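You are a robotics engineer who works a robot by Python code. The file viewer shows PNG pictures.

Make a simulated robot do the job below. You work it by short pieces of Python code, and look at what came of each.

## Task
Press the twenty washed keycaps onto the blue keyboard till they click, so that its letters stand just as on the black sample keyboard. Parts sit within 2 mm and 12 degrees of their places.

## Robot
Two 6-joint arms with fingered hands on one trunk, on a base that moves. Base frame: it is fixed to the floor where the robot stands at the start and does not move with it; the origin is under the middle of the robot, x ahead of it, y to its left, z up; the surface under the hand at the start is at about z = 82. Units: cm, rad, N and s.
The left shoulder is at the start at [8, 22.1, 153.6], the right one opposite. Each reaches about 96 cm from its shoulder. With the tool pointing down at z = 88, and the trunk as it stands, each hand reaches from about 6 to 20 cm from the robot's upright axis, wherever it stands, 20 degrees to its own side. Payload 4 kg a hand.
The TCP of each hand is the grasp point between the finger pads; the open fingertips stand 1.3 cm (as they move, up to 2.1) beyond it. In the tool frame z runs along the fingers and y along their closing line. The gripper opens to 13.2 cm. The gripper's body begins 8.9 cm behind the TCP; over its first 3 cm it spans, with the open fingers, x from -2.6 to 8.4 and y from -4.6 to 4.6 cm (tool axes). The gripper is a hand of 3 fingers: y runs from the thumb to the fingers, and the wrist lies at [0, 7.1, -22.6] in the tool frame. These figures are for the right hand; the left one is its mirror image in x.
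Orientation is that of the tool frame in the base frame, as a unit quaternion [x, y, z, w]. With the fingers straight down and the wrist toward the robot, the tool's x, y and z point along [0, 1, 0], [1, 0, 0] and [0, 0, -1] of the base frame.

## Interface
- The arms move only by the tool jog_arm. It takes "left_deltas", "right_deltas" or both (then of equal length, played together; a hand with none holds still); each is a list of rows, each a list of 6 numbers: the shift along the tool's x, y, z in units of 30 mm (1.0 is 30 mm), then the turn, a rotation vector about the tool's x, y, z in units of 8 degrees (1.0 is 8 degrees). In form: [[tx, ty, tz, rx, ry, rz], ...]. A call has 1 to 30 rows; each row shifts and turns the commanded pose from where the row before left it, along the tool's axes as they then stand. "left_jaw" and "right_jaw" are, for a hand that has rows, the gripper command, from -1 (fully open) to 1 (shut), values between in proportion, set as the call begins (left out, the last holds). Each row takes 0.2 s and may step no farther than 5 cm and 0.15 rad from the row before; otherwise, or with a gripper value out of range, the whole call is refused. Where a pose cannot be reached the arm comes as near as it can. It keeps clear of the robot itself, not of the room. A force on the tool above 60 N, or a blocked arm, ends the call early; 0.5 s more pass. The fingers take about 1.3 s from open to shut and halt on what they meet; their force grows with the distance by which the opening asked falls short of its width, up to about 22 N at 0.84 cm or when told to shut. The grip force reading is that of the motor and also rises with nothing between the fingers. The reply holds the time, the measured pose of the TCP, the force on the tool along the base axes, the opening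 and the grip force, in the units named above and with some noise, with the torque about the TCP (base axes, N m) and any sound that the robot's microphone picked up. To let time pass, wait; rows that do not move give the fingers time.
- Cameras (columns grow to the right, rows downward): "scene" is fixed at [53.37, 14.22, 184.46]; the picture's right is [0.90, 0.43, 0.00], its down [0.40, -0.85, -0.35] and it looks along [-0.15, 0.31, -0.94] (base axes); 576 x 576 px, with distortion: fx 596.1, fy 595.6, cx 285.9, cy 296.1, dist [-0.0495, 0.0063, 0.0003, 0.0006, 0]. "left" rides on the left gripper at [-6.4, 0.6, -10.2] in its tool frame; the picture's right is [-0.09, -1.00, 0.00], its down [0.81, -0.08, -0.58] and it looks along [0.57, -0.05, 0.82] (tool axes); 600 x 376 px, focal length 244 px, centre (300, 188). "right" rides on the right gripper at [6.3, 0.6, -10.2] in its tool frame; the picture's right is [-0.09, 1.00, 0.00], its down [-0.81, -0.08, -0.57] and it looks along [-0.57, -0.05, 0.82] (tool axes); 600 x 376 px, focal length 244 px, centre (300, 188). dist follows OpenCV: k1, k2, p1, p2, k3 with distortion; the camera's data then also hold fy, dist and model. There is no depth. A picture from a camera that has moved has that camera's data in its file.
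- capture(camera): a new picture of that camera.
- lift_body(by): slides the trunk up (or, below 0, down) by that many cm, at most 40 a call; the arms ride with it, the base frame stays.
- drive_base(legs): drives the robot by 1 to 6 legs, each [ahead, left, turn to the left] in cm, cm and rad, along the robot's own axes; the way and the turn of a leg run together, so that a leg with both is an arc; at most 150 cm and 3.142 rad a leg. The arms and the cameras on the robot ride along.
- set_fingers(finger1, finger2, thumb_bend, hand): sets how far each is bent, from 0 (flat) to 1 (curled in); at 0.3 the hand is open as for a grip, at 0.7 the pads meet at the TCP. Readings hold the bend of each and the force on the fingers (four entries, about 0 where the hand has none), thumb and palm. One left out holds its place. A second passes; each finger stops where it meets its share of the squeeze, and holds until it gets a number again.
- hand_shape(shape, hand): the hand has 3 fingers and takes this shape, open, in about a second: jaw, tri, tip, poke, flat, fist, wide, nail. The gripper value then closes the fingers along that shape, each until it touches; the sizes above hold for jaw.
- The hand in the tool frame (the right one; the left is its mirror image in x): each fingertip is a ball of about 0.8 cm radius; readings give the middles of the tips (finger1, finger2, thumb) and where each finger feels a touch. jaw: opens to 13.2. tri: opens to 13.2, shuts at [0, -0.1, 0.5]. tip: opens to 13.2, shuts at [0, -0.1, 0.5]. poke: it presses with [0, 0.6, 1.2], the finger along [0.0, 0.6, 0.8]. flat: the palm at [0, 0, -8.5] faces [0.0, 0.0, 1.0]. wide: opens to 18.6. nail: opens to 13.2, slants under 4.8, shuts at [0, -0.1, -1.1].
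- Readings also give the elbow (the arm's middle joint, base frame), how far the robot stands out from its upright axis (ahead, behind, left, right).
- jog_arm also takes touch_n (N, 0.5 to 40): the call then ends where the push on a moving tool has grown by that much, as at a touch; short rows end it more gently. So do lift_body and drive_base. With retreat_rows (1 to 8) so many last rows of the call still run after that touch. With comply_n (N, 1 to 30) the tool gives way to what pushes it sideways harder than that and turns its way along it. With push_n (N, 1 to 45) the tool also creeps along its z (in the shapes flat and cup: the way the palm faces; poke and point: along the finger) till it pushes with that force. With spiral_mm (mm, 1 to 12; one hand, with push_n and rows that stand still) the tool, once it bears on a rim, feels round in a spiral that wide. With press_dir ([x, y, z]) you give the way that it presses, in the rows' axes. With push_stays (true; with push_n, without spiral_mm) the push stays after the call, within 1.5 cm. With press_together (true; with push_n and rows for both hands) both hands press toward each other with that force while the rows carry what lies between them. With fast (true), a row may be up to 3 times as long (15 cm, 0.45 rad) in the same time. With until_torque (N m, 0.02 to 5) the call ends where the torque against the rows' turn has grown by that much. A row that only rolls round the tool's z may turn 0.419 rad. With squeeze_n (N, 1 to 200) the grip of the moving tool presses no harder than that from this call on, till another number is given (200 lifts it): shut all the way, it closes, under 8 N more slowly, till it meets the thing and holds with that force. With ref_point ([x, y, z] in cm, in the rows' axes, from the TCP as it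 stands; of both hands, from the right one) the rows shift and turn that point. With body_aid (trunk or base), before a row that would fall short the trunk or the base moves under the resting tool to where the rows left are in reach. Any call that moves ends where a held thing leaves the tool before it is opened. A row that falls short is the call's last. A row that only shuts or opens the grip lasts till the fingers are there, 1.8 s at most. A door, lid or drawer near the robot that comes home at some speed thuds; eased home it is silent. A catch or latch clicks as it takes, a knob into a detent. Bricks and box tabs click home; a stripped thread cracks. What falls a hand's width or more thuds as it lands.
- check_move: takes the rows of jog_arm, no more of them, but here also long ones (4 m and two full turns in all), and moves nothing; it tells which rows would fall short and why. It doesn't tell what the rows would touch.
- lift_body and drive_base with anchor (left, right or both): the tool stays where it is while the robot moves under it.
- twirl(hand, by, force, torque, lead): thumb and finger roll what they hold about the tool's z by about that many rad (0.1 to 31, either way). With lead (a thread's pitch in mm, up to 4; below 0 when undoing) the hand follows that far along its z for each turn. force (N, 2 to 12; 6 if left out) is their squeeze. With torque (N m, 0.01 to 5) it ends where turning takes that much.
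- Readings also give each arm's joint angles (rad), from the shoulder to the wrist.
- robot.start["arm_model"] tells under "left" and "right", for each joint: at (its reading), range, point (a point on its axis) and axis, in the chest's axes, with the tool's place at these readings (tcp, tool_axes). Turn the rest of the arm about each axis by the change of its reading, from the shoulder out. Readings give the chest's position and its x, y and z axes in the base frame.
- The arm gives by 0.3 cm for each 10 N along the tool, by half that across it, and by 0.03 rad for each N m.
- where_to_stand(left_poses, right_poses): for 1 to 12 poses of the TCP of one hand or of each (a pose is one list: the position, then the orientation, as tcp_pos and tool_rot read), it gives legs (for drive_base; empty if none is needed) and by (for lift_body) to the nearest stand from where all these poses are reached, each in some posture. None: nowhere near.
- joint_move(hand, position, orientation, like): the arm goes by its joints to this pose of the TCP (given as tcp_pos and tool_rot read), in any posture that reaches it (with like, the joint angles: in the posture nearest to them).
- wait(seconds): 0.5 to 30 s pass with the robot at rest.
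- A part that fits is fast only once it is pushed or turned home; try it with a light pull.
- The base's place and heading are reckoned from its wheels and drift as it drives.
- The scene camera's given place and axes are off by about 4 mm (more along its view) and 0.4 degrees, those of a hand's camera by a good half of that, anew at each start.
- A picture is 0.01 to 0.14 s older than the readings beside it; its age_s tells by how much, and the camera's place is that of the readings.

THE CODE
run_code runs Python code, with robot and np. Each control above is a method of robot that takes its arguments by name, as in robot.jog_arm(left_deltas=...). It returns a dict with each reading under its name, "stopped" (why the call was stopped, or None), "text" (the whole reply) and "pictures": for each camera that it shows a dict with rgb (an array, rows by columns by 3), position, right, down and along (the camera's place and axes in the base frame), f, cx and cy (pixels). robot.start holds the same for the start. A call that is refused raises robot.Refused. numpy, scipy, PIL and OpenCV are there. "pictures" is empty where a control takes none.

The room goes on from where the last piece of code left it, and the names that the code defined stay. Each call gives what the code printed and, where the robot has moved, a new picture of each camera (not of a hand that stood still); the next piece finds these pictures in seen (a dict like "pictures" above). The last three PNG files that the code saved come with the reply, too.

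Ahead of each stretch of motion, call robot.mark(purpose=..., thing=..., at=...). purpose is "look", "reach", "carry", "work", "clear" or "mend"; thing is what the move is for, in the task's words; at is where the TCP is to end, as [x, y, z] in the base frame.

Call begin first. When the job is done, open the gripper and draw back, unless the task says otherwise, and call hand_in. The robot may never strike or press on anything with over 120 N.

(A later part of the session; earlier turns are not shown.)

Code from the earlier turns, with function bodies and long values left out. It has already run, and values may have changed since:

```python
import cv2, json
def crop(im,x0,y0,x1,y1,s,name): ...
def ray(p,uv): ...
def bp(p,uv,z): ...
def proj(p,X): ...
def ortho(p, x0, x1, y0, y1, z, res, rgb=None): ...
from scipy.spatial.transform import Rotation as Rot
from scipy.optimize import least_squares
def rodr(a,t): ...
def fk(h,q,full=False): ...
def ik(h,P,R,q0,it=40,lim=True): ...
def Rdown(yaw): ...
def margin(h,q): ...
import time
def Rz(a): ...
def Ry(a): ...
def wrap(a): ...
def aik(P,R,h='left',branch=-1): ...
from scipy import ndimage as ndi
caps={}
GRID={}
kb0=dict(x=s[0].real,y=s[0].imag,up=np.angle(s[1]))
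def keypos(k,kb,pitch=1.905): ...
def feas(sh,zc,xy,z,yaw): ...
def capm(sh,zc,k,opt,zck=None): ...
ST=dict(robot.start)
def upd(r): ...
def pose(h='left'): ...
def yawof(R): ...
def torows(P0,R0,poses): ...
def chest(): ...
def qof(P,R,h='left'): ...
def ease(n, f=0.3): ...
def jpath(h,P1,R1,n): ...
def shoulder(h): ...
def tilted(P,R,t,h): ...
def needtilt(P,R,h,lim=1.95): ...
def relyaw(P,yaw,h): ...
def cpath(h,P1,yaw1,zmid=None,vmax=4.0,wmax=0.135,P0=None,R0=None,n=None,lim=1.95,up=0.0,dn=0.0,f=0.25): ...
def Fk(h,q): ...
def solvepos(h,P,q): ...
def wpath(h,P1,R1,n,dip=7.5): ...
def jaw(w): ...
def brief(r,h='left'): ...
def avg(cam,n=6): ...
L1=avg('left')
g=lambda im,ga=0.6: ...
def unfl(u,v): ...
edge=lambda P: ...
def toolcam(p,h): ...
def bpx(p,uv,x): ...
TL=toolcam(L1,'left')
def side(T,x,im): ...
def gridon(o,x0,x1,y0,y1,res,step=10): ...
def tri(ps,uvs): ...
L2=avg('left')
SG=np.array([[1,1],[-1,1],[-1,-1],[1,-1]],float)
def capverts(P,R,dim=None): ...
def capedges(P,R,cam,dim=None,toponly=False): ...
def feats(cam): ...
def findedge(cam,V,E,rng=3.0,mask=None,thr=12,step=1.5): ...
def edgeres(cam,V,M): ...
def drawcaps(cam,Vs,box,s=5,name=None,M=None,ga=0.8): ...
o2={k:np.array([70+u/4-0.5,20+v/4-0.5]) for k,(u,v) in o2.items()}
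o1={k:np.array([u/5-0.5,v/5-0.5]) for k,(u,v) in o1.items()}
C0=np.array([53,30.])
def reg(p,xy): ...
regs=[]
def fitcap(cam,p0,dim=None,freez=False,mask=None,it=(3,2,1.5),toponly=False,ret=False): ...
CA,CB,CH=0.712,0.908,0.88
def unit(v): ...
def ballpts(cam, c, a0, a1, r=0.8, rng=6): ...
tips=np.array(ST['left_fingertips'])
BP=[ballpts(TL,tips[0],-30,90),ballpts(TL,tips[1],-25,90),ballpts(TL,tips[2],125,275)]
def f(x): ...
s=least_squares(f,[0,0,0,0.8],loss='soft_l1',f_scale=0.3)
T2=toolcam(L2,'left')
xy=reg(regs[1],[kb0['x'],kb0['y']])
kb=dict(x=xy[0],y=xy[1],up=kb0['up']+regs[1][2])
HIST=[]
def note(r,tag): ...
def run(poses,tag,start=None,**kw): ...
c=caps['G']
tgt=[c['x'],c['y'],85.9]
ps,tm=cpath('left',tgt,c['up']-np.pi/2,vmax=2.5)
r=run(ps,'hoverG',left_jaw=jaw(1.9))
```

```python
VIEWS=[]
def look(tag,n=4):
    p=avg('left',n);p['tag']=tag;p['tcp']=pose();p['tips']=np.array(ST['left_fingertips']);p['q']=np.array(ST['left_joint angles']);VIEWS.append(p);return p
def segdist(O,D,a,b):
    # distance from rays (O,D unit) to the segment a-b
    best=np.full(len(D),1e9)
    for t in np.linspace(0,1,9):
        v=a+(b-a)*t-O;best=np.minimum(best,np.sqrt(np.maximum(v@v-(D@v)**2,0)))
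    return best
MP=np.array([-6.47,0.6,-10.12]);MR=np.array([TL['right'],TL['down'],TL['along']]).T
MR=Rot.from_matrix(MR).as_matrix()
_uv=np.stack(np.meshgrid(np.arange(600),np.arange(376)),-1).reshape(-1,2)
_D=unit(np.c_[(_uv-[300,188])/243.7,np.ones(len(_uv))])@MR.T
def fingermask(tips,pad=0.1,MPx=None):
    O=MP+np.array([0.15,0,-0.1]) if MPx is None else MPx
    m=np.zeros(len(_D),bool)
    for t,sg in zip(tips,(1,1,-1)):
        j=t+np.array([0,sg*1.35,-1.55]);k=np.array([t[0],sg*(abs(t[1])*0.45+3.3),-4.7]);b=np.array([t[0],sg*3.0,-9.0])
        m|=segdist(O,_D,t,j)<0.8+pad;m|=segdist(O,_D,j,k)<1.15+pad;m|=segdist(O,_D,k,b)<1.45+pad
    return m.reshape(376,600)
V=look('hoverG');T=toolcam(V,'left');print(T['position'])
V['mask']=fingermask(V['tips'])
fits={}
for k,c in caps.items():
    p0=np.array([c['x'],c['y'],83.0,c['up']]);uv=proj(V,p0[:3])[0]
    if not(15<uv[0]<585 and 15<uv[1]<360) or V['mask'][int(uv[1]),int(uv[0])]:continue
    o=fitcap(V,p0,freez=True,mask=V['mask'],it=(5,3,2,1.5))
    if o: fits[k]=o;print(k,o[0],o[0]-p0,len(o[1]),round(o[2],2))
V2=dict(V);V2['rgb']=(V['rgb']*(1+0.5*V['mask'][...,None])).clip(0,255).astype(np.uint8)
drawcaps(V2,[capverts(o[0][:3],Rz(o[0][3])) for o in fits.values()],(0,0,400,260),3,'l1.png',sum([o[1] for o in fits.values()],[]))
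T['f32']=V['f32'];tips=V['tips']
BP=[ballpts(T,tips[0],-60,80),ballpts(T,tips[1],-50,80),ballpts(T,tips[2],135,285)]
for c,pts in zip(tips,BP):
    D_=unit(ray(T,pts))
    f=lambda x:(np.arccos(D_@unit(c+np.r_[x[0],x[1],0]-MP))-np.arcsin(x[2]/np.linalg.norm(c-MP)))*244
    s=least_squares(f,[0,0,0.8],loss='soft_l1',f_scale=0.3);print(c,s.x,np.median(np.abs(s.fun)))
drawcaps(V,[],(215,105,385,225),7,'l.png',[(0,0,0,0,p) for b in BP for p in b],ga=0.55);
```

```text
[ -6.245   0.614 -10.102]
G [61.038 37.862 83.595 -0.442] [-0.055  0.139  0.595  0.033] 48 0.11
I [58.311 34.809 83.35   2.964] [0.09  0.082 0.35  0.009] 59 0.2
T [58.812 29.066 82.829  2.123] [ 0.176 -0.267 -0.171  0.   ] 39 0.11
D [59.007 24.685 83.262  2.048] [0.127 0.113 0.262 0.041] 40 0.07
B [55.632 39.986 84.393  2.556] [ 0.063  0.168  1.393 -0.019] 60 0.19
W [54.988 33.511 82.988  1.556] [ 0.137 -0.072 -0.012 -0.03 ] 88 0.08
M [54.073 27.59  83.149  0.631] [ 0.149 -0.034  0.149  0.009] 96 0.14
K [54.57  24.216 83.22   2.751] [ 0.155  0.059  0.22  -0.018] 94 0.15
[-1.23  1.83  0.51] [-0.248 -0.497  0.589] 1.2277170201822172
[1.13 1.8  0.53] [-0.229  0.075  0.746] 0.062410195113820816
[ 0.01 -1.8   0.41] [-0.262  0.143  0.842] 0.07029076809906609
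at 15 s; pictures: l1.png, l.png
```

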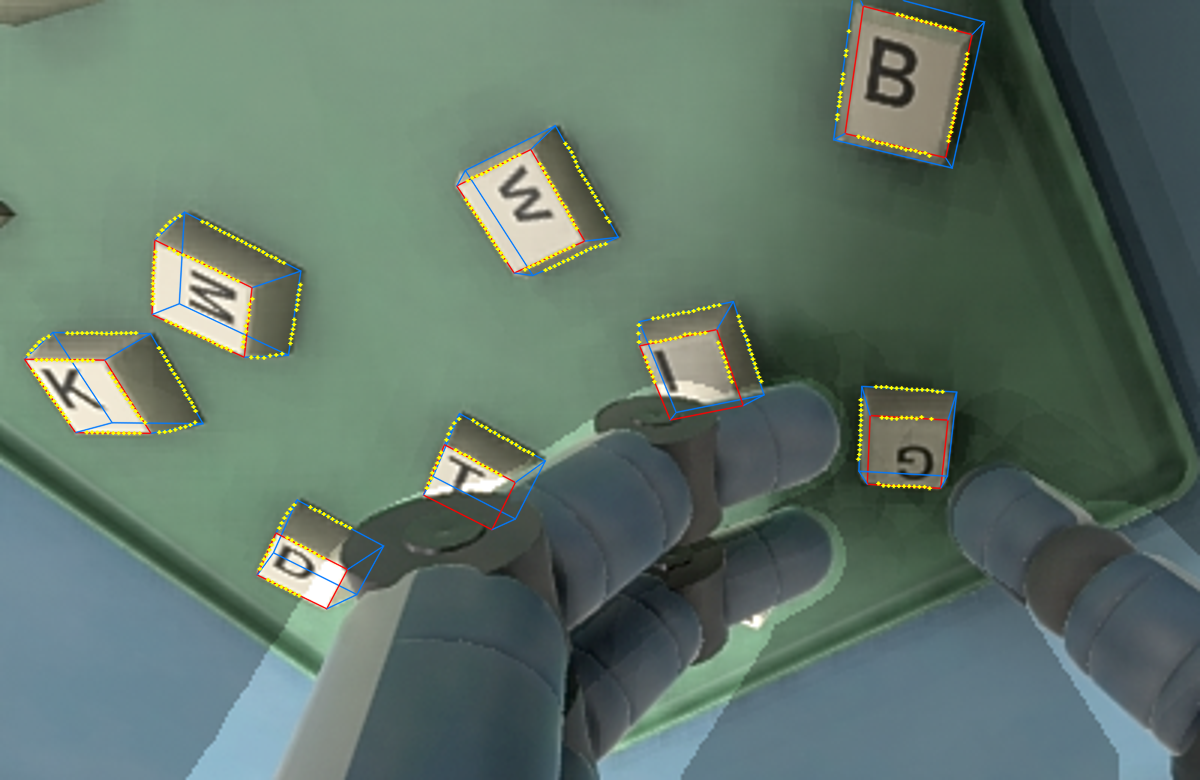

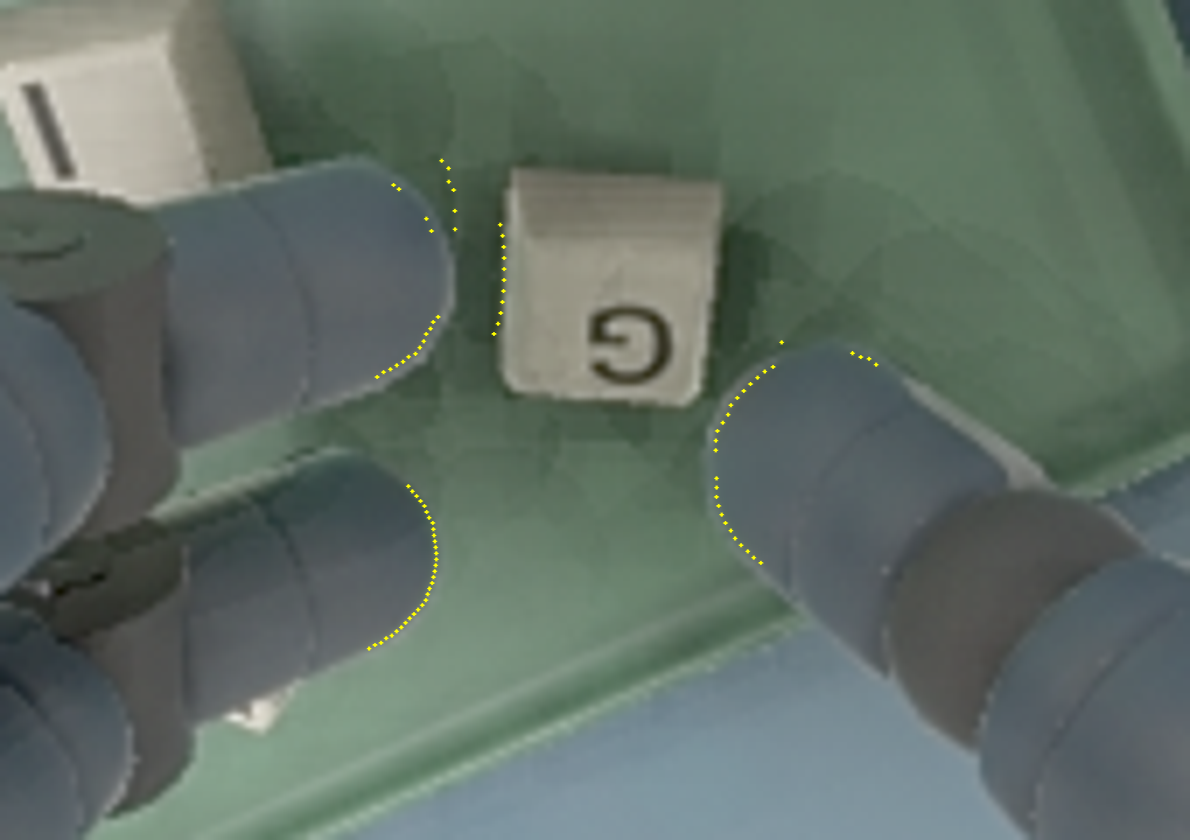

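```python
def feats(cam):
    if 'ft2' not in cam:
        f=cam['f32'];cam['ft2']={'t':f[...,0].copy(),'b':f[...,0].copy()}
    return cam['ft2']
def capedges(P,R,cam,dim=None,toponly=False):
    V=capverts(P,R,dim);uv=proj(cam,V);wd=[]
    for i in range(4):
        j=(i+1)%4;d=unit(uv[j]-uv[i]);n=np.array([d[1],-d[0]])
        if n@((uv[i]+uv[j])/2-uv[:4].mean(0))<0:n=-n
        wd.append(n@((uv[4+i]+uv[4+j])/2-uv[i]))
    E=[]
    for i in range(4):
        j=(i+1)%4
        if wd[i]>3 or wd[i]<0.3: E.append((i,j,'t'))
        if toponly: continue
        if wd[i]>3: E.append((4+i,4+j,'b'))
        if max(wd[i],wd[i-1])>4 and min(wd[i],wd[i-1])<-0.5: E.append((i,4+i,'b'))
    return E
def findedge(cam,V,E,rng=3.0,mask=None,thr=5,step=1.5):
    ft=feats(cam)['t'];uv=proj(cam,V);cen={'t':uv[:4].mean(0),'b':uv.mean(0)};out=[]
    ss=np.arange(-rng,rng+0.01,0.25);Hh,Ww=ft.shape
    for i,j,kind in E:
        d=uv[j]-uv[i];Ln=np.linalg.norm(d)
        if Ln<5: continue
        n=np.array([d[1],-d[0]])/Ln
        if n@((uv[i]+uv[j])/2-cen[kind])<0:n=-n
        ts=np.linspace(0.15,0.85,max(2,int(Ln*0.7/step)));p=proj(cam,V[i]*(1-ts[:,None])+V[j]*ts[:,None])
        ok=(p[:,0]>4)&(p[:,0]<Ww-5)&(p[:,1]>4)&(p[:,1]<Hh-5);ts,p=ts[ok],p[ok]
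        if mask is not None and len(p): ok=~mask[np.round(p[:,1]).astype(int),np.round(p[:,0]).astype(int)];ts,p=ts[ok],p[ok]
        if not len(p):continue
        q=p[:,None,:]+ss[None,:,None]*n
        s=lambda o:ndi.map_coordinates(ft,np.moveaxis((q+o*n)[...,::-1],-1,0),order=1)
        G_=s(-0.7)-s(0.7)
        for t,pp,gr in zip(ts,p,G_):
            k=np.argmax(gr)
            if gr[k]<thr or k==0 or k==len(ss)-1:continue
            w=np.clip(gr-0.5*gr[k],0,None)*(np.abs(ss-ss[k])<=1.25)
            out.append((i,j,t,n,pp+n*(w@ss)/w.sum(),kind))
    return out
# photometric cap fit: faces of the frustum, blurred, with free linear shading per face
def photofit(cam,P,R,free,mask=None,sig=0.62,prior=None,ret=False,dim=None):
    V=capverts(P,R,dim);uv=proj(cam,V);x0,y0=np.floor(uv.min(0)-5).astype(int);x1,y1=np.ceil(uv.max(0)+6).astype(int)
    x0,y0=max(x0,0),max(y0,0);x1,y1=min(x1,600),min(y1,376)
    U,W=np.meshgrid(np.arange(x0,x1),np.arange(y0,y1));px=np.c_[U.ravel(),W.ravel()].astype(float)
    I=cam['f32'][y0:y1,x0:x1].reshape(-1,3)
    def sd(poly):
        d=np.roll(poly,-1,0)-poly;n=unit(np.c_[d[:,1],-d[:,0]]);n*=np.sign(n[0]@((poly[0]+poly[1])/2-poly.mean(0)))
        return px@n.T-(n*poly).sum(1)
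    from scipy.special import ndtr
    hull=cv2.convexHull(uv.astype(np.float32))[:,0].astype(float);dh=sd(hull).max(1)
    sel=dh<3.5
    if mask is not None: sel&=~mask[y0:y1,x0:x1].ravel()
    dt=sd(uv[:4]).max(1);core=sel&(dt<-2.0)
    if core.sum()>10:
        leg=(dt<-1.2)&(I[:,0]<0.8*np.median(I[core,0]));leg=ndi.binary_dilation(leg.reshape(U.shape),iterations=1).ravel();sel&=~leg
    px=px[sel];I=I[sel];c0=uv[:4].mean(0);lin=np.c_[np.ones(len(px)),(px-c0)/20]
    def mk(x):
        d=np.zeros(6);d[free]=x;return P+d[:3],Rot.from_rotvec(d[3:]).as_matrix()@R
    def res(x):
        P_,R_=mk(x);V=capverts(P_,R_,dim);uv=proj(cam,V)
        hull=cv2.convexHull(uv.astype(np.float32),returnPoints=False)[:,0]
        ah=ndtr(-sd(uv[hull]).max(1)/sig);at=np.minimum(ndtr(-sd(uv[:4]).max(1)/sig),ah)
        # which side: by the ray's crossing of the diagonals, via the slanted edges
        cols=[at[:,None]*lin];wq=[]
        cen=uv[:4].mean(0)
        for i in range(4):
            j=(i+1)%4;n=np.cross(V[4+i]-V[i],V[j]-V[i])
            wq.append(ndtr(-sd(uv[[i,j,4+j,4+i]]).max(1)/sig)+1e-6 if n@(cam['position']-V[i])>0 else np.zeros(len(px)))
        wq=np.array(wq).T;wq/=wq.sum(1,keepdims=True)+1e-12
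        for i in range(4): cols.append(((ah-at)*wq[:,i])[:,None]*lin)
        an=np.arctan2(*(px-cen).T)
        cols.append((1-ah)[:,None]*np.c_[np.ones(len(px)),np.cos(an),np.sin(an),np.cos(2*an),np.sin(2*an),np.cos(3*an),np.sin(3*an),np.cos(4*an),np.sin(4*an)])
        A=np.hstack(cols);m0=np.zeros((A.shape[1],3));m0[[0,3,6,9,12]]=np.median(I[at>0.5],0)*np.array([1,.75,.75,.75,.75])[:,None]
        co=m0+np.linalg.solve(A.T@A+0.3*np.eye(A.shape[1]),A.T@(I-A@m0))
        r_=(I-A@co).ravel()
        return r_ if prior is None else np.r_[r_,x*prior]
    s=least_squares(res,np.zeros(len(free)),loss='soft_l1',f_scale=3,diff_step=None,x_scale=0.05,max_nfev=25,jac=lambda x:np.array([(res(x+1e-3*e)-res(x-1e-3*e))/2e-3 for e in np.eye(len(x))]).T)
    return (*mk(s.x),float(np.sqrt(np.mean(s.fun**2))))
MPF=np.array([-6.22,0.5,-10.12])
def fingermask(tips,pad=0.1):
    O=MPF;m=np.zeros(len(_D),bool)
    for t,sg in zip(tips,(1,1,-1)):
        j=t+np.array([0,sg*1.35,-1.55]);k=np.array([t[0],sg*(abs(t[1])*0.45+3.3),-4.7]);b=np.array([t[0],sg*3.0,-9.0])
        m|=segdist(O,_D,t,j)<0.82+pad;m|=segdist(O,_D,j,k)<1.15+pad;m|=segdist(O,_D,k,b)<1.45+pad
    return m.reshape(376,600)
V['mask']=fingermask(V['tips']);Vs=[]
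t=time.time()
for k in 'GIBWMK':
    c=caps[k];p0=np.array([c['x']+0.1,c['y'],83.05,c['up']])
    o=fitcap(V,p0,mask=V['mask'],it=(4,2.5,1.5));p=o[0]
    P,R,e=photofit(V,p[:3],Rz(p[3]),[0,1,5],V['mask'])
    P2,R2_,e2=photofit(V,P,R,[0,1,2,5],V['mask'])
    print(k,p,P,np.arctan2(R[1,0],R[0,0]).round(3),round(e,1),'|',P2,np.arctan2(R2_[1,0],R2_[0,0]).round(3),round(e2,1));Vs.append(capverts(P,R))
    if k=='G':PG,RG=P,R
print(time.time()-t)
drawcaps(V,Vs,(140,0,340,180),6,'l.png',ga=0.6);
def camR(p): return Rot.from_matrix(np.array([p['right'],p['down'],p['along']]).T).as_matrix()
def toolofcam(p):
    R=camR(p)@MR.T;return p['position']-R@MPF,R
Pt,Rt=toolofcam(V);print(Pt,np.degrees(yawof(Rt)),Rt[:,2],'cap in tool',Rt.T@(PG-Pt),np.degrees(np.arctan2(RG[1,0],RG[0,0])-np.pi/2-yawof(Rt)))
```

```text
G [61.24  37.702 83.05  -0.426] [61.31 37.76 83.05] -0.448 7.2 | [61.177 37.814 83.321] -0.459 6.5
I [58.385 34.673 83.05   2.973] [58.368 34.669 83.05 ] 2.946 5.6 | [58.392 34.616 82.923] 2.945 5.5
B [55.717 39.879 83.05   2.555] [55.72  39.882 83.05 ] 2.55 5.3 | [55.72  39.882 83.07 ] 2.55 5.3
W [54.993 33.531 83.05   1.557] [54.99  33.543 83.05 ] 1.558 8.2 | [54.99  33.542 83.048] 1.557 8.2
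M [54.056 27.476 83.05   0.626] [54.063 27.505 83.05 ] 0.629 10.0 | [54.077 27.652 83.197] 0.628 10.0
K [54.567 23.993 83.05   2.759] [54.566 24.005 83.05 ] 2.75 10.1 | [54.57  24.091 83.118] 2.751 10.1
3.5171425342559814
[61.042 37.657 85.956] -117.03384602244705 [ 0.005 -0.002 -1.   ] cap in tool [ 0.175 -0.212  2.907] 1.3466096301100627
at 15 s; pictures: l.png
```

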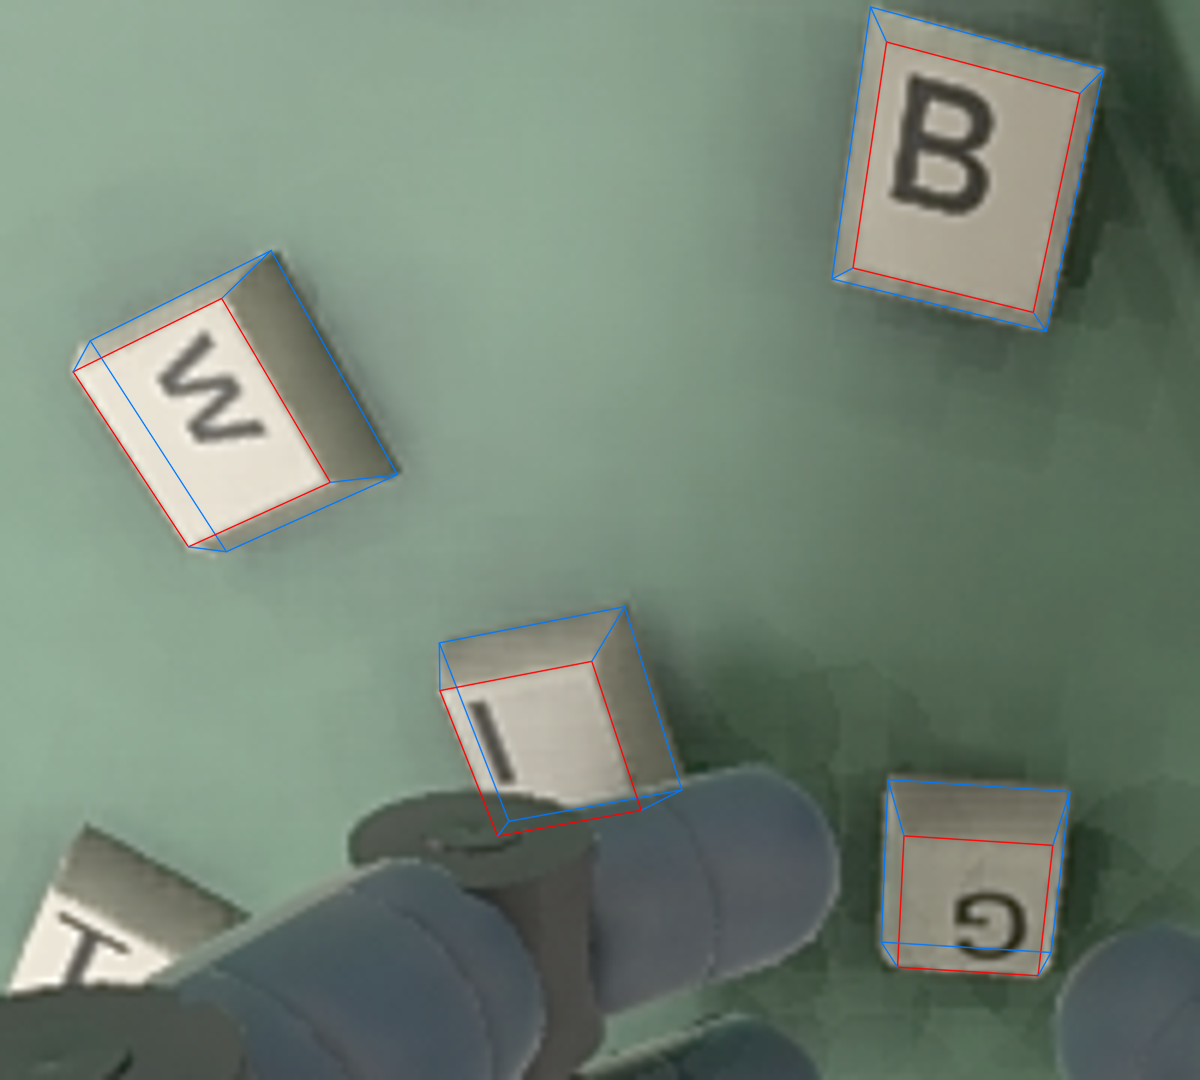

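```python
def line(P0_,R0_,P1,R1,n,lead=0.6):
    # straight move; the sideways part and the turn are done in the first part (lead)
    out=[];w=Rot.from_matrix(R1@R0_.T).as_rotvec()
    for s in (ease(n,0.3) if n>1 else [1.0]):
        a=min(1,s/lead);P=P0_+(P1-P0_)*np.array([a,a,s]);out.append((P,Rot.from_rotvec(w*a).as_matrix()@R0_))
    return out
def upof(R): return np.arctan2(R[1,0],R[0,0])
R1_=Rdown(upof(RG)-np.pi/2);P1=PG-R1_@np.array([0,0.04,0.68])
robot.mark(purpose='reach',thing='keycap G',at=[float(x) for x in P1])
r=run(line(Pt,Rt,P1,R1_,5),'downG',start=(Pt,Rt),touch_n=4)
V=look('downG');V['mask']=fingermask(V['tips']);Pt,Rt=toolofcam(V);print(Pt,P1)
P,R,e=photofit(V,PG,RG,[0,1,5],V['mask']);print(P,upof(R),e,'tool',Rt.T@(P-Pt))
Vs=[capverts(P,R)]
P,R,e=photofit(V,P,R,[0,1,2,5],V['mask']);print(P,upof(R),e,'tool',Rt.T@(P-Pt))
for k in 'IBWMK':
    c=caps[k];p0=np.array([c['x']+0.1,c['y'],83.05,c['up']])
    uv=proj(V,p0[:3])[0]
    if not(10<uv[0]<590 and 10<uv[1]<366):continue
    o=fitcap(V,p0,mask=V['mask'],it=(4,2.5,1.5));p=o[0]
    P,R,e=photofit(V,p[:3],Rz(p[3]),[0,1,5],V['mask']);P2,R2_,e2=photofit(V,P,R,[0,1,2,5],V['mask']);print(k,P,upof(R),P2)
drawcaps(V,Vs,(215,105,385,235),7,'l.png',ga=0.55);
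```

```text
t 16.4 stop None pos [61.38, 37.88, 83.79] yaw -116.0 F [-0.1, 0.2, 2.9] open 1.9 grip 0.0 ff [0.0, 0.0, 0.1, 0.0, 2.5, 0.0]
[61.298 37.835 83.85 ] [61.327 37.796 83.73 ]
[61.24 37.74 83.05] -0.43845675020471236 8.016142674247007 tool [-0.011  0.113  0.8  ]
[61.11  37.793 83.276] -0.4353529131332917 7.926621458483328 tool [-0.151  0.121  0.574]
I [58.304 34.683 83.05 ] 2.947215674879758 [58.267 34.785 83.234]
B [55.675 39.866 83.05 ] 2.552152146161938 [55.675 39.866 83.031]
W [54.938 33.552 83.05 ] 1.554919184166784 [54.935 33.514 82.989]
M [54.006 27.536 83.05 ] 0.6188624721240923 [54.023 27.75  83.232]
at 16 s; pictures: scene, left, l.png
```

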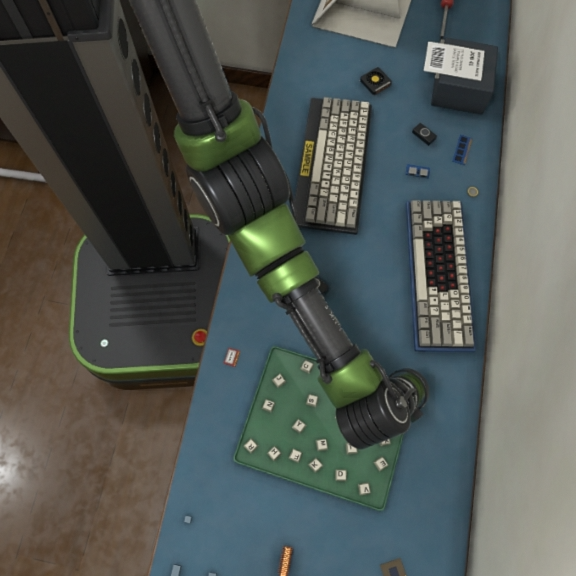

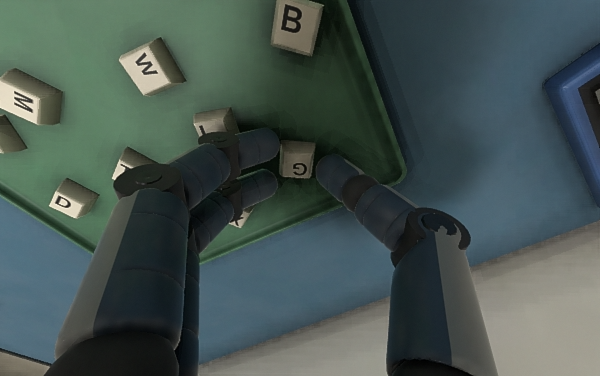

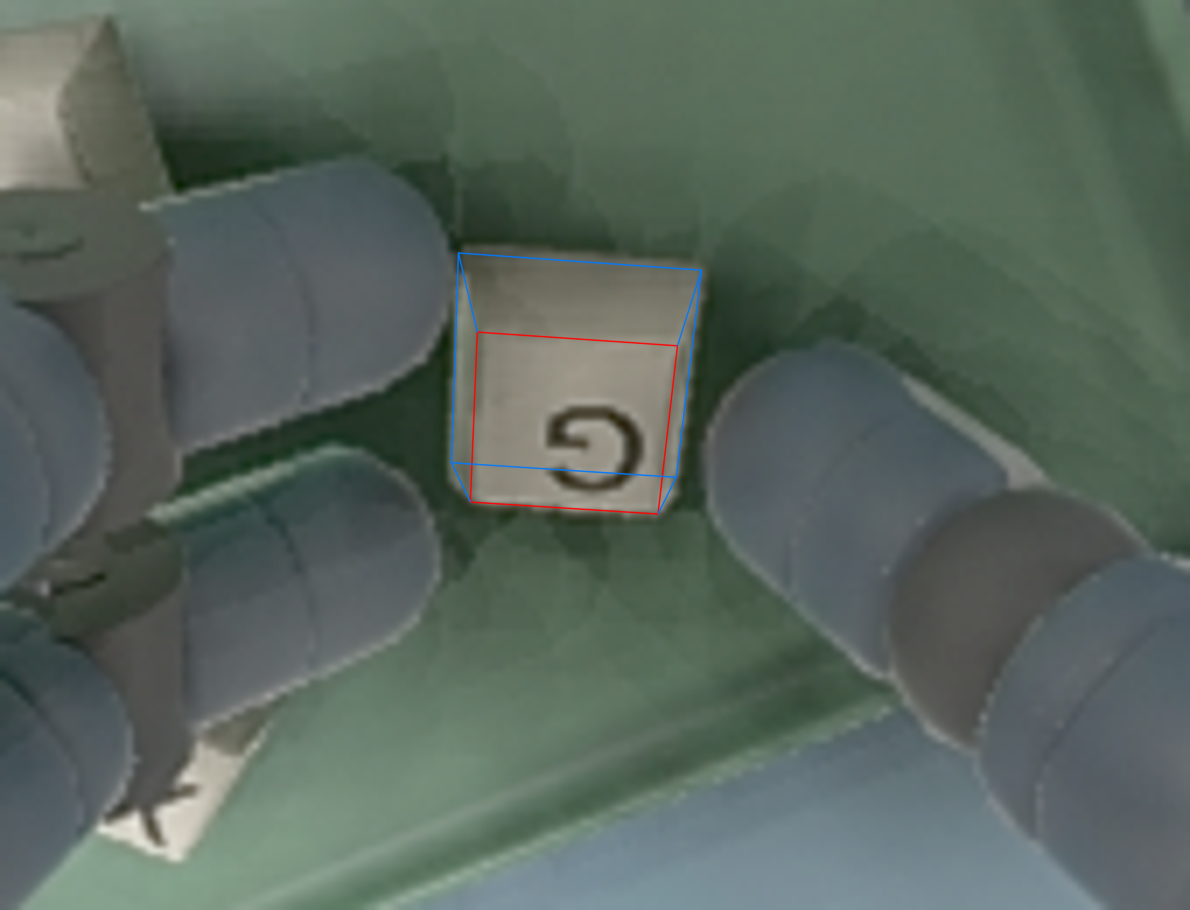

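```python
print(r['text'])
print(bp(V,[(405,180),(403,172),(350,10)],82.4))
Pt,Rt=toolofcam(V);print([Rt.T@(x-Pt) for x in bp(V,[(405,180),(398,150),(380,100),(380,190)],82.6)])
```

```text
clock: 16.4
left_tcp_pos: [61.38, 37.88, 83.79]
left_tool_rot: [0.974, -0.225, 0.0, -0.002]
left_contact_force: [-0.1, 0.2, 2.9]
left_torque: [0.06, -0.02, 0.0]
left_opening: 1.9
left_grasp_force: 0.0
left_shape: tip
left_bend: [0.64, 0.64, 0.65]
left_finger forces: [0.0, 0.0, 0.1, 0.0, 2.5, 0.0]
left_fingertips: [[-1.23, 1.83, 0.51], [1.13, 1.8, 0.53], [0.01, -1.8, 0.41]]
left_touch: [-, -, [0.12, -2.03, 1.54]]
left_joint angles: [0.515, 0.394, 0.0, 0.867, -0.714, -1.384, -1.316]
left_elbow: [31.07, 47.44, 120.84]
right_tcp_pos: [-20.12, 13.81, 97.88]
right_tool_rot: [0.242, 0.97, -0.002, 0.003]
right_contact_force: [0.0, -0.8, 0.7]
right_torque: [0.02, -0.01, 0.04]
right_opening: 3.9
right_grasp_force: 0.0
right_shape: jaw
right_bend: [0.58, 0.58, 0.58]
right_finger forces: [0.0, 0.1, 0.0, 0.1, 0.0, 0.0]
right_fingertips: [[1.18, 2.74, 0.51], [-1.21, 2.59, 0.5], [-0.04, -2.96, 0.42]]
right_joint angles: [0.145, -0.644, 0.0, 2.3, -0.55, -1.215, -2.187]
right_elbow: [-30.11, 52.08, 121.56]
left joints allow a turn about the tool's z of: [1.396, -0.698]
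trunk travel left (down, up): [-78.9, 5.1]
robot x, y, heading: [-7.33, 52.07, -1.043]
stands out: [56.8, 29.0, 58.1, 36.6]
chest position: [-7.46, 51.89, 153.57]
chest axes: [[0.5051, -0.863, -0.001], [0.863, 0.5051, -0.0005], [0.001, -0.0006, 1.0]]
[[64.66  43.034 82.4  ]
 [64.079 42.995 82.4  ]
 [55.947 42.006 82.4  ]]
[array([ 0.624, -6.029,  1.262]), array([-1.134, -5.047,  1.261]), array([-3.499, -3.423,  1.258]), array([ 1.42 , -4.831,  1.26 ])]
at 16 s; pictures: none, as the robot has not moved
```

```python
def rel(rows_cm,tag,**kw):
    rows=[[float(x/3) for x in r_[:3]]+[float(x/8) for x in (list(r_[3:])+[0,0,0])[:3]] for r_ in rows_cm]   # cm, degrees
    r=note(robot.jog_arm(left_deltas=rows,**kw),tag);brief(r)
    ex=[l for l in r['text'].split('\n') if not l.startswith(('left_','right_','clock','trunk','robot x','stands','chest','left joints','right joints'))]
    print('    tips',r['left_fingertips'],'touch',r.get('left_touch'),ex if ex else '')
    return r
robot.mark(purpose='reach',thing='keycap G',at=[61.2,37.85,84.0])
r=rel([[-0.13,0,-0.25]],'upG')
r=rel([[0,0,0]],'gripG',left_jaw=1.0,squeeze_n=5)
V=look('gripG');V['mask']=fingermask(V['tips']);Pt,Rt=toolofcam(V);print(Pt)
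P,R,e=photofit(V,PG,RG,[0,1,5],V['mask']);print(P,upof(R),e,'tool',Rt.T@(P-Pt))
P,R,e=photofit(V,P,R,[0,1,2,5],V['mask']);print(P,upof(R),e,'tool',Rt.T@(P-Pt))
Vs=[capverts(P,R)]
drawcaps(V,Vs,(215,105,385,235),7,'l.png',ga=0.55);
```

```text
t 17.0 stop None pos [61.33, 37.95, 83.84] yaw -116.1 F [-0.1, -0.4, 0.5] open 1.9 grip 0.2 ff [0.1, 0.0, 0.0, 0.0, 0.1, 0.0]
    tips [[-1.23, 1.83, 0.51], [1.13, 1.8, 0.53], [0.01, -1.83, 0.36]] touch None 
t 18.2 stop None pos [61.27, 38.01, 83.96] yaw -116.0 F [0.0, 0.0, 0.5] open 0.85 grip 5.3 ff [2.4, 1.9, 0.0, 0.0, 4.3, 0.1]
    tips [[-1.19, 1.31, 0.57], [1.17, 1.29, 0.5], [0.0, -1.22, 0.43]] touch [[-0.78, 0.86, 0.77], [0.7, 0.93, 0.83], [-0.04, -0.62, 0.57]] 
[61.197 37.996 84.069]
[61.307 37.76  83.05 ] -0.4854866336534111 7.921270252391748 tool [0.201 0.165 1.019]
[61.069 37.875 83.482] -0.46644780263626684 6.853666023134797 tool [-0.062  0.165  0.587]
at 18 s; pictures: scene, left, l.png
```

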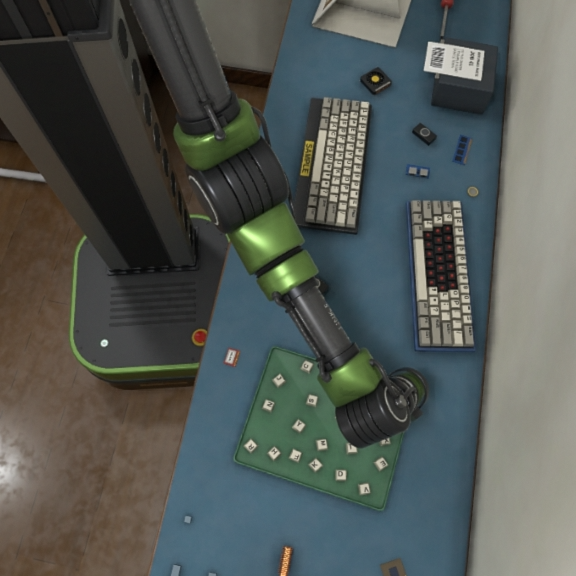

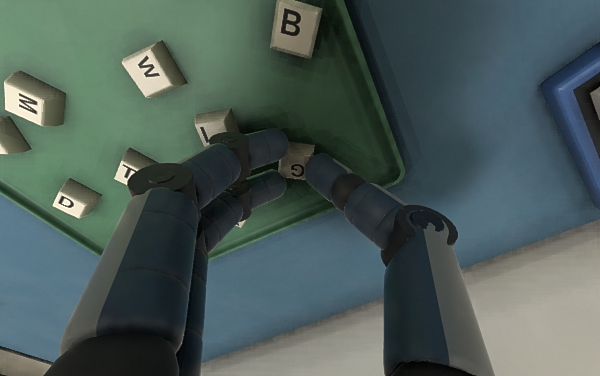

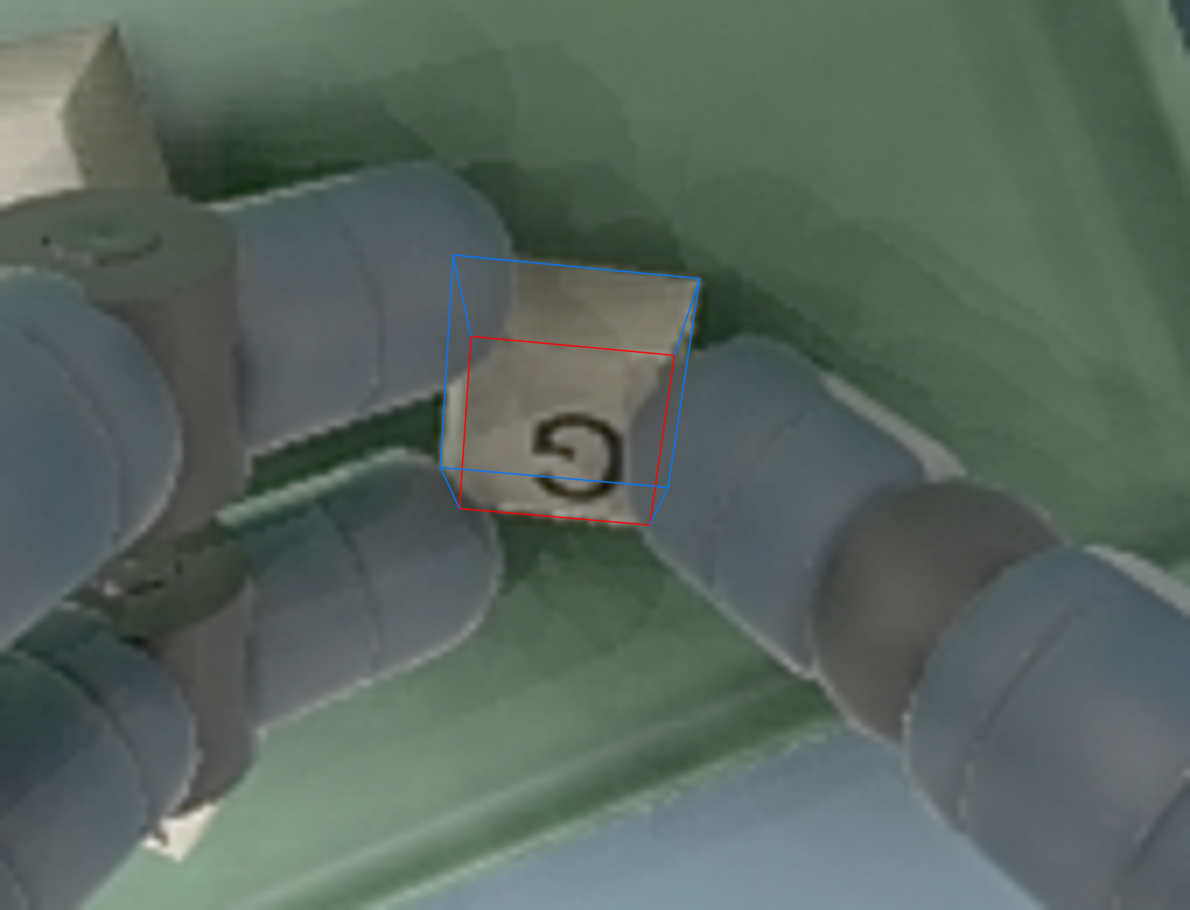

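```python
kp=keypos('G',kb);yaw=kb['up']-np.pi/2
tgt=np.r_[kp,89.3]-Rdown(yaw)@[0,0.15,0]
robot.mark(purpose='carry',thing='keycap G',at=[float(x) for x in tgt])
ps,tm=cpath('left',tgt,yaw,zmid=89.6,up=1,P0=Pt,R0=Rt);print(len(ps),tm)
for p,R in ps: print(p,qof(p,R))
r=run(ps,'carryG',start=(Pt,Rt));print(r['left_fingertips'],r.get('left_touch'))
V=look('overG')
crop(g(V['rgb'],0.7),150,20,450,260,5,'l.png')
```

```text
15 0.0
[61.197 37.996 84.521] [ 0.519  0.39   0.     0.896 -0.713 -1.396 -1.333]
[61.197 37.996 86.06 ] [ 0.519  0.368  0.     0.978 -0.707 -1.441 -1.372]
[61.13  38.804 89.07 ] [ 0.533  0.329  0.     1.128 -0.7   -1.532 -1.436]
[60.918 41.391 89.6  ] [ 0.579  0.298  0.     1.188 -0.696 -1.576 -1.429]
[60.701 44.027 89.6  ] [ 0.628  0.275  0.     1.221 -0.693 -1.604 -1.411]
[60.484 46.664 89.6  ] [ 0.68   0.256  0.     1.248 -0.69  -1.628 -1.394]
[60.267 49.3   89.6  ] [ 0.734  0.241  0.     1.269 -0.687 -1.65  -1.377]
[60.051 51.937 89.6  ] [ 0.79   0.23   0.     1.284 -0.684 -1.669 -1.361]
[59.834 54.574 89.6  ] [ 0.848  0.223  0.     1.293 -0.68  -1.685 -1.344]
[59.617 57.21  89.6  ] [ 0.907  0.22   0.     1.297 -0.677 -1.699 -1.328]
[59.4   59.847 89.6  ] [ 0.967  0.222  0.     1.294 -0.673 -1.712 -1.311]
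[59.183 62.483 89.583] [ 1.028  0.228  0.     1.285 -0.67  -1.722 -1.294]
[58.967 65.119 89.525] [ 1.089  0.24   0.     1.267 -0.665 -1.73  -1.274]
[58.831 66.771 89.433] [ 1.127  0.25   0.     1.251 -0.662 -1.733 -1.26 ]
[58.78  67.394 89.3  ] [ 1.141  0.255  0.     1.24  -0.66  -1.731 -1.253]
t 21.7 stop None pos [58.81, 67.27, 89.32] yaw -64.5 F [0.5, -0.3, 0.2] open 0.97 grip 5.1 ff [2.1, 2.1, 0.0, 0.0, 4.2, 0.0]
[[-1.19, 1.31, 0.57], [1.15, 1.27, 0.52], [0.0, -1.22, 0.43]] [[-0.84, 0.84, 0.66], [0.73, 0.94, 0.64], [-0.07, -0.54, 0.58]]
at 22 s; pictures: scene, left, l.png
```

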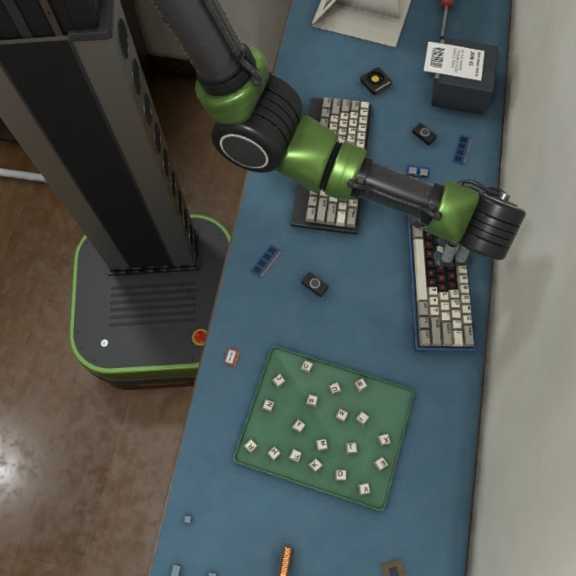

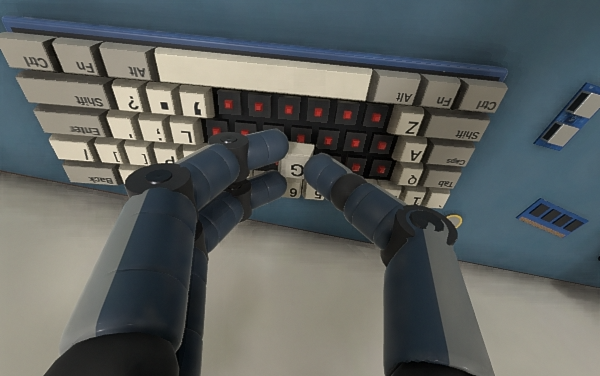

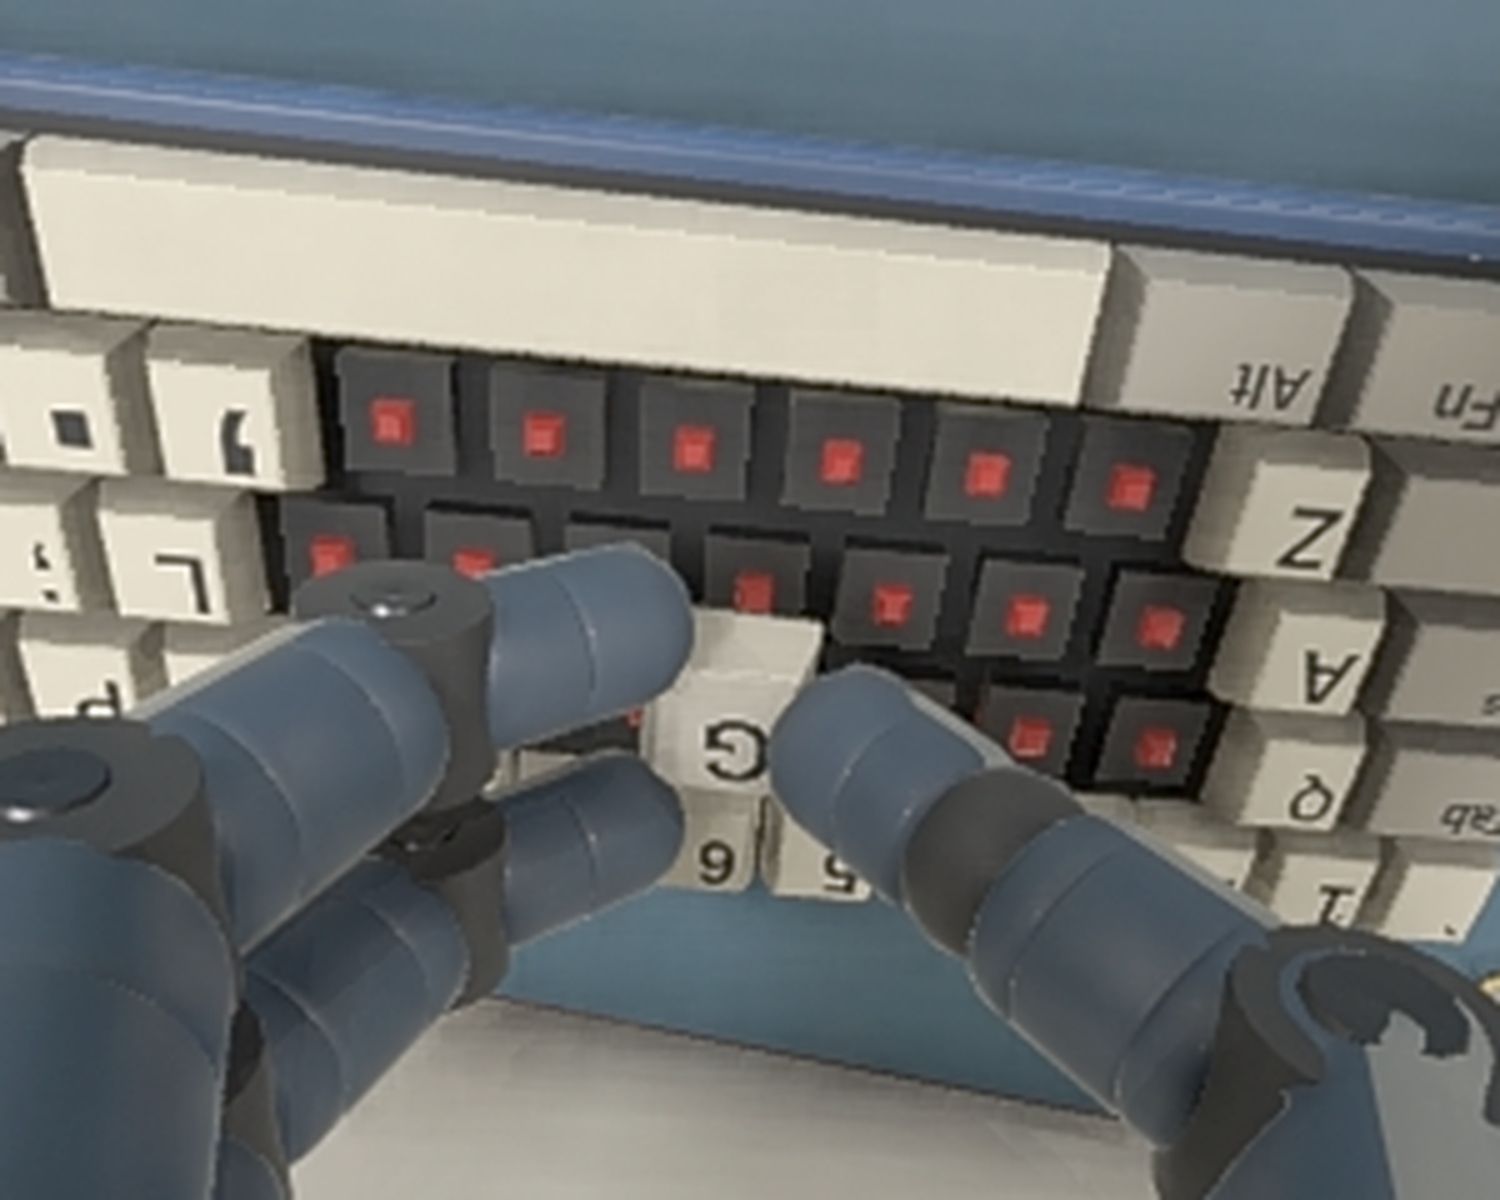

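```python
PIT=1.905
KEYS={}
for i,k in enumerate('`1234567890-='):KEYS[k]=(i-5.75,2,1)
KEYS.update({'Back':(7.75,2,2),'Tab':(-5.5,1,1.5),'Q':(-4.25,1,1),'O':(3.75,1,1),'P':(4.75,1,1),'[':(5.75,1,1),']':(6.75,1,1),'bs':(8,1,1.5),'Caps':(-5.375,0,1.75),'A':(-4,0,1),'L':(4,0,1),';':(5,0,1),"'":(6,0,1),'Enter':(7.625,0,2.25),'Sh':(-5.125,-1,2.25),'Z':(-3.5,-1,1),',':(3.5,-1,1),'.':(4.5,-1,1),'?':(5.5,-1,1),'Sh2':(7.375,-1,2.75),'Space':(0.75,-2,6)})
def kxy(u,v): return np.array([v*PIT,-u*PIT])
def keytop(u,v,w): return np.c_[kxy(u,v)+SG*[CA,CA+(w-1)*PIT/2],np.zeros(4)]
def fitkb(cam,P,R,free=(0,1,2,3,4,5),its=(6,4,2.5,1.5),extra=(),skip=(),mask=None):
    mask=cam['mask'] if mask is None else mask
    ks=[k_ for n_,k_ in KEYS.items() if n_ not in skip]+[(*GRID[k],1) for k in extra];free=list(free)
    for rg in its:
        X=[];N=[];Q=[];M_=[]
        for k_ in ks:
            T=keytop(*k_);V_=P+T@R.T
            if ((V_-cam['position'])@cam['along']).min()<3:continue
            E=[(i,(i+1)%4,'t') for i in range(4) if not(k_[2]==6 and i%2==0)]
            M=findedge(cam,V_,E,rg,mask,thr=9,step=2.0);M_+=M
            for i,j,t,n,q,_ in M: X.append(T[i]*(1-t)+T[j]*t);N.append(n);Q.append(q)
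        X,N,Q=map(np.array,(X,N,Q))
        def mk(x):
            d=np.zeros(6);d[free]=x[:len(free)];return P+d[:3],Rot.from_rotvec(d[3:]).as_matrix()@R
        def f(x):
            P_,R_=mk(x);return ((proj(cam,P_+X@R_.T)-Q)*N).sum(1)+x[-1]
        s=least_squares(f,np.zeros(len(free)+1),loss='cauchy',f_scale=max(0.25,rg/8));P,R=mk(s.x)
    return P,R,dict(n=len(X),med=round(float(np.median(np.abs(s.fun))),3),bias=round(float(s.x[-1]),2)),M_
def heldmask(cam,P,R,pad=2):
    m=np.zeros((376,600),np.uint8);cv2.fillConvexPoly(m,cv2.convexHull(np.round(proj(cam,capverts(P,R))).astype(np.int32)),1)
    return ndi.binary_dilation(m,iterations=pad)
V['mask']=fingermask(V['tips'],0.15);Pt,Rt=toolofcam(V)
Pc=Pt+Rt@[-0.03,0.15,0.65];Rc=Rz(yawof(Rt)+np.pi/2)
V['mask2']=V['mask']|heldmask(V,Pc,Rc,3)
ob={'Z':(1295,505),'A':(1315,650),'Q':(1300,775),',':(215,420),'L':(160,555),'.':(55,405),'6':(700,850)}
def f(x): return np.concatenate([proj(V,x[:3]+Rz(x[3])@np.r_[kxy(*KEYS[k][:2]),0])[0]-[150+u/5-0.5,20+v/5-0.5] for k,(u,v) in ob.items()])
s=least_squares(f,[kb['x'],kb['y'],85,kb['up']]);print(s.x,s.fun)
PK,RK,inf,M=fitkb(V,s.x[:3],Rz(s.x[3]),its=(3,2.5,2,1.5),mask=V['mask2']);print(PK,upof(RK),RK[:,2],inf)
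drawcaps(V,[PK+keytop(*k_)@RK.T for k_ in KEYS.values()],(0,10,520,230),3,'l.png',M,ga=1);
Pc,Rc,e=photofit(V,Pc,Rc,[0,1,2,5],V['mask']);print('cap',Rt.T@(Pc-Pt),np.degrees(upof(Rc)-yawof(Rt)-np.pi/2),e)
drawcaps(V,[capverts(Pc,Rc)],(250,110,350,210),10,'l1.png',ga=0.8);
crop(g(V['rgb'],0.7),205,80,405,185,7,'l2.png')
```

```text
[59.11  67.391 84.417  0.453] [-0.144  0.671  0.072  0.312  0.327 -0.189 -0.136 -0.504  0.665  1.349 -0.666 -0.241 -0.018 -1.585]
[59.208 67.469 84.484] 0.44772489239941127 [ 0.002 -0.001  1.   ] {'n': 868, 'med': 0.139, 'bias': -0.12}
cap [-0.047  0.156  0.691] -2.2039721603262494 10.861234337294945
at 22 s; pictures: l.png, l1.png, l2.png
```

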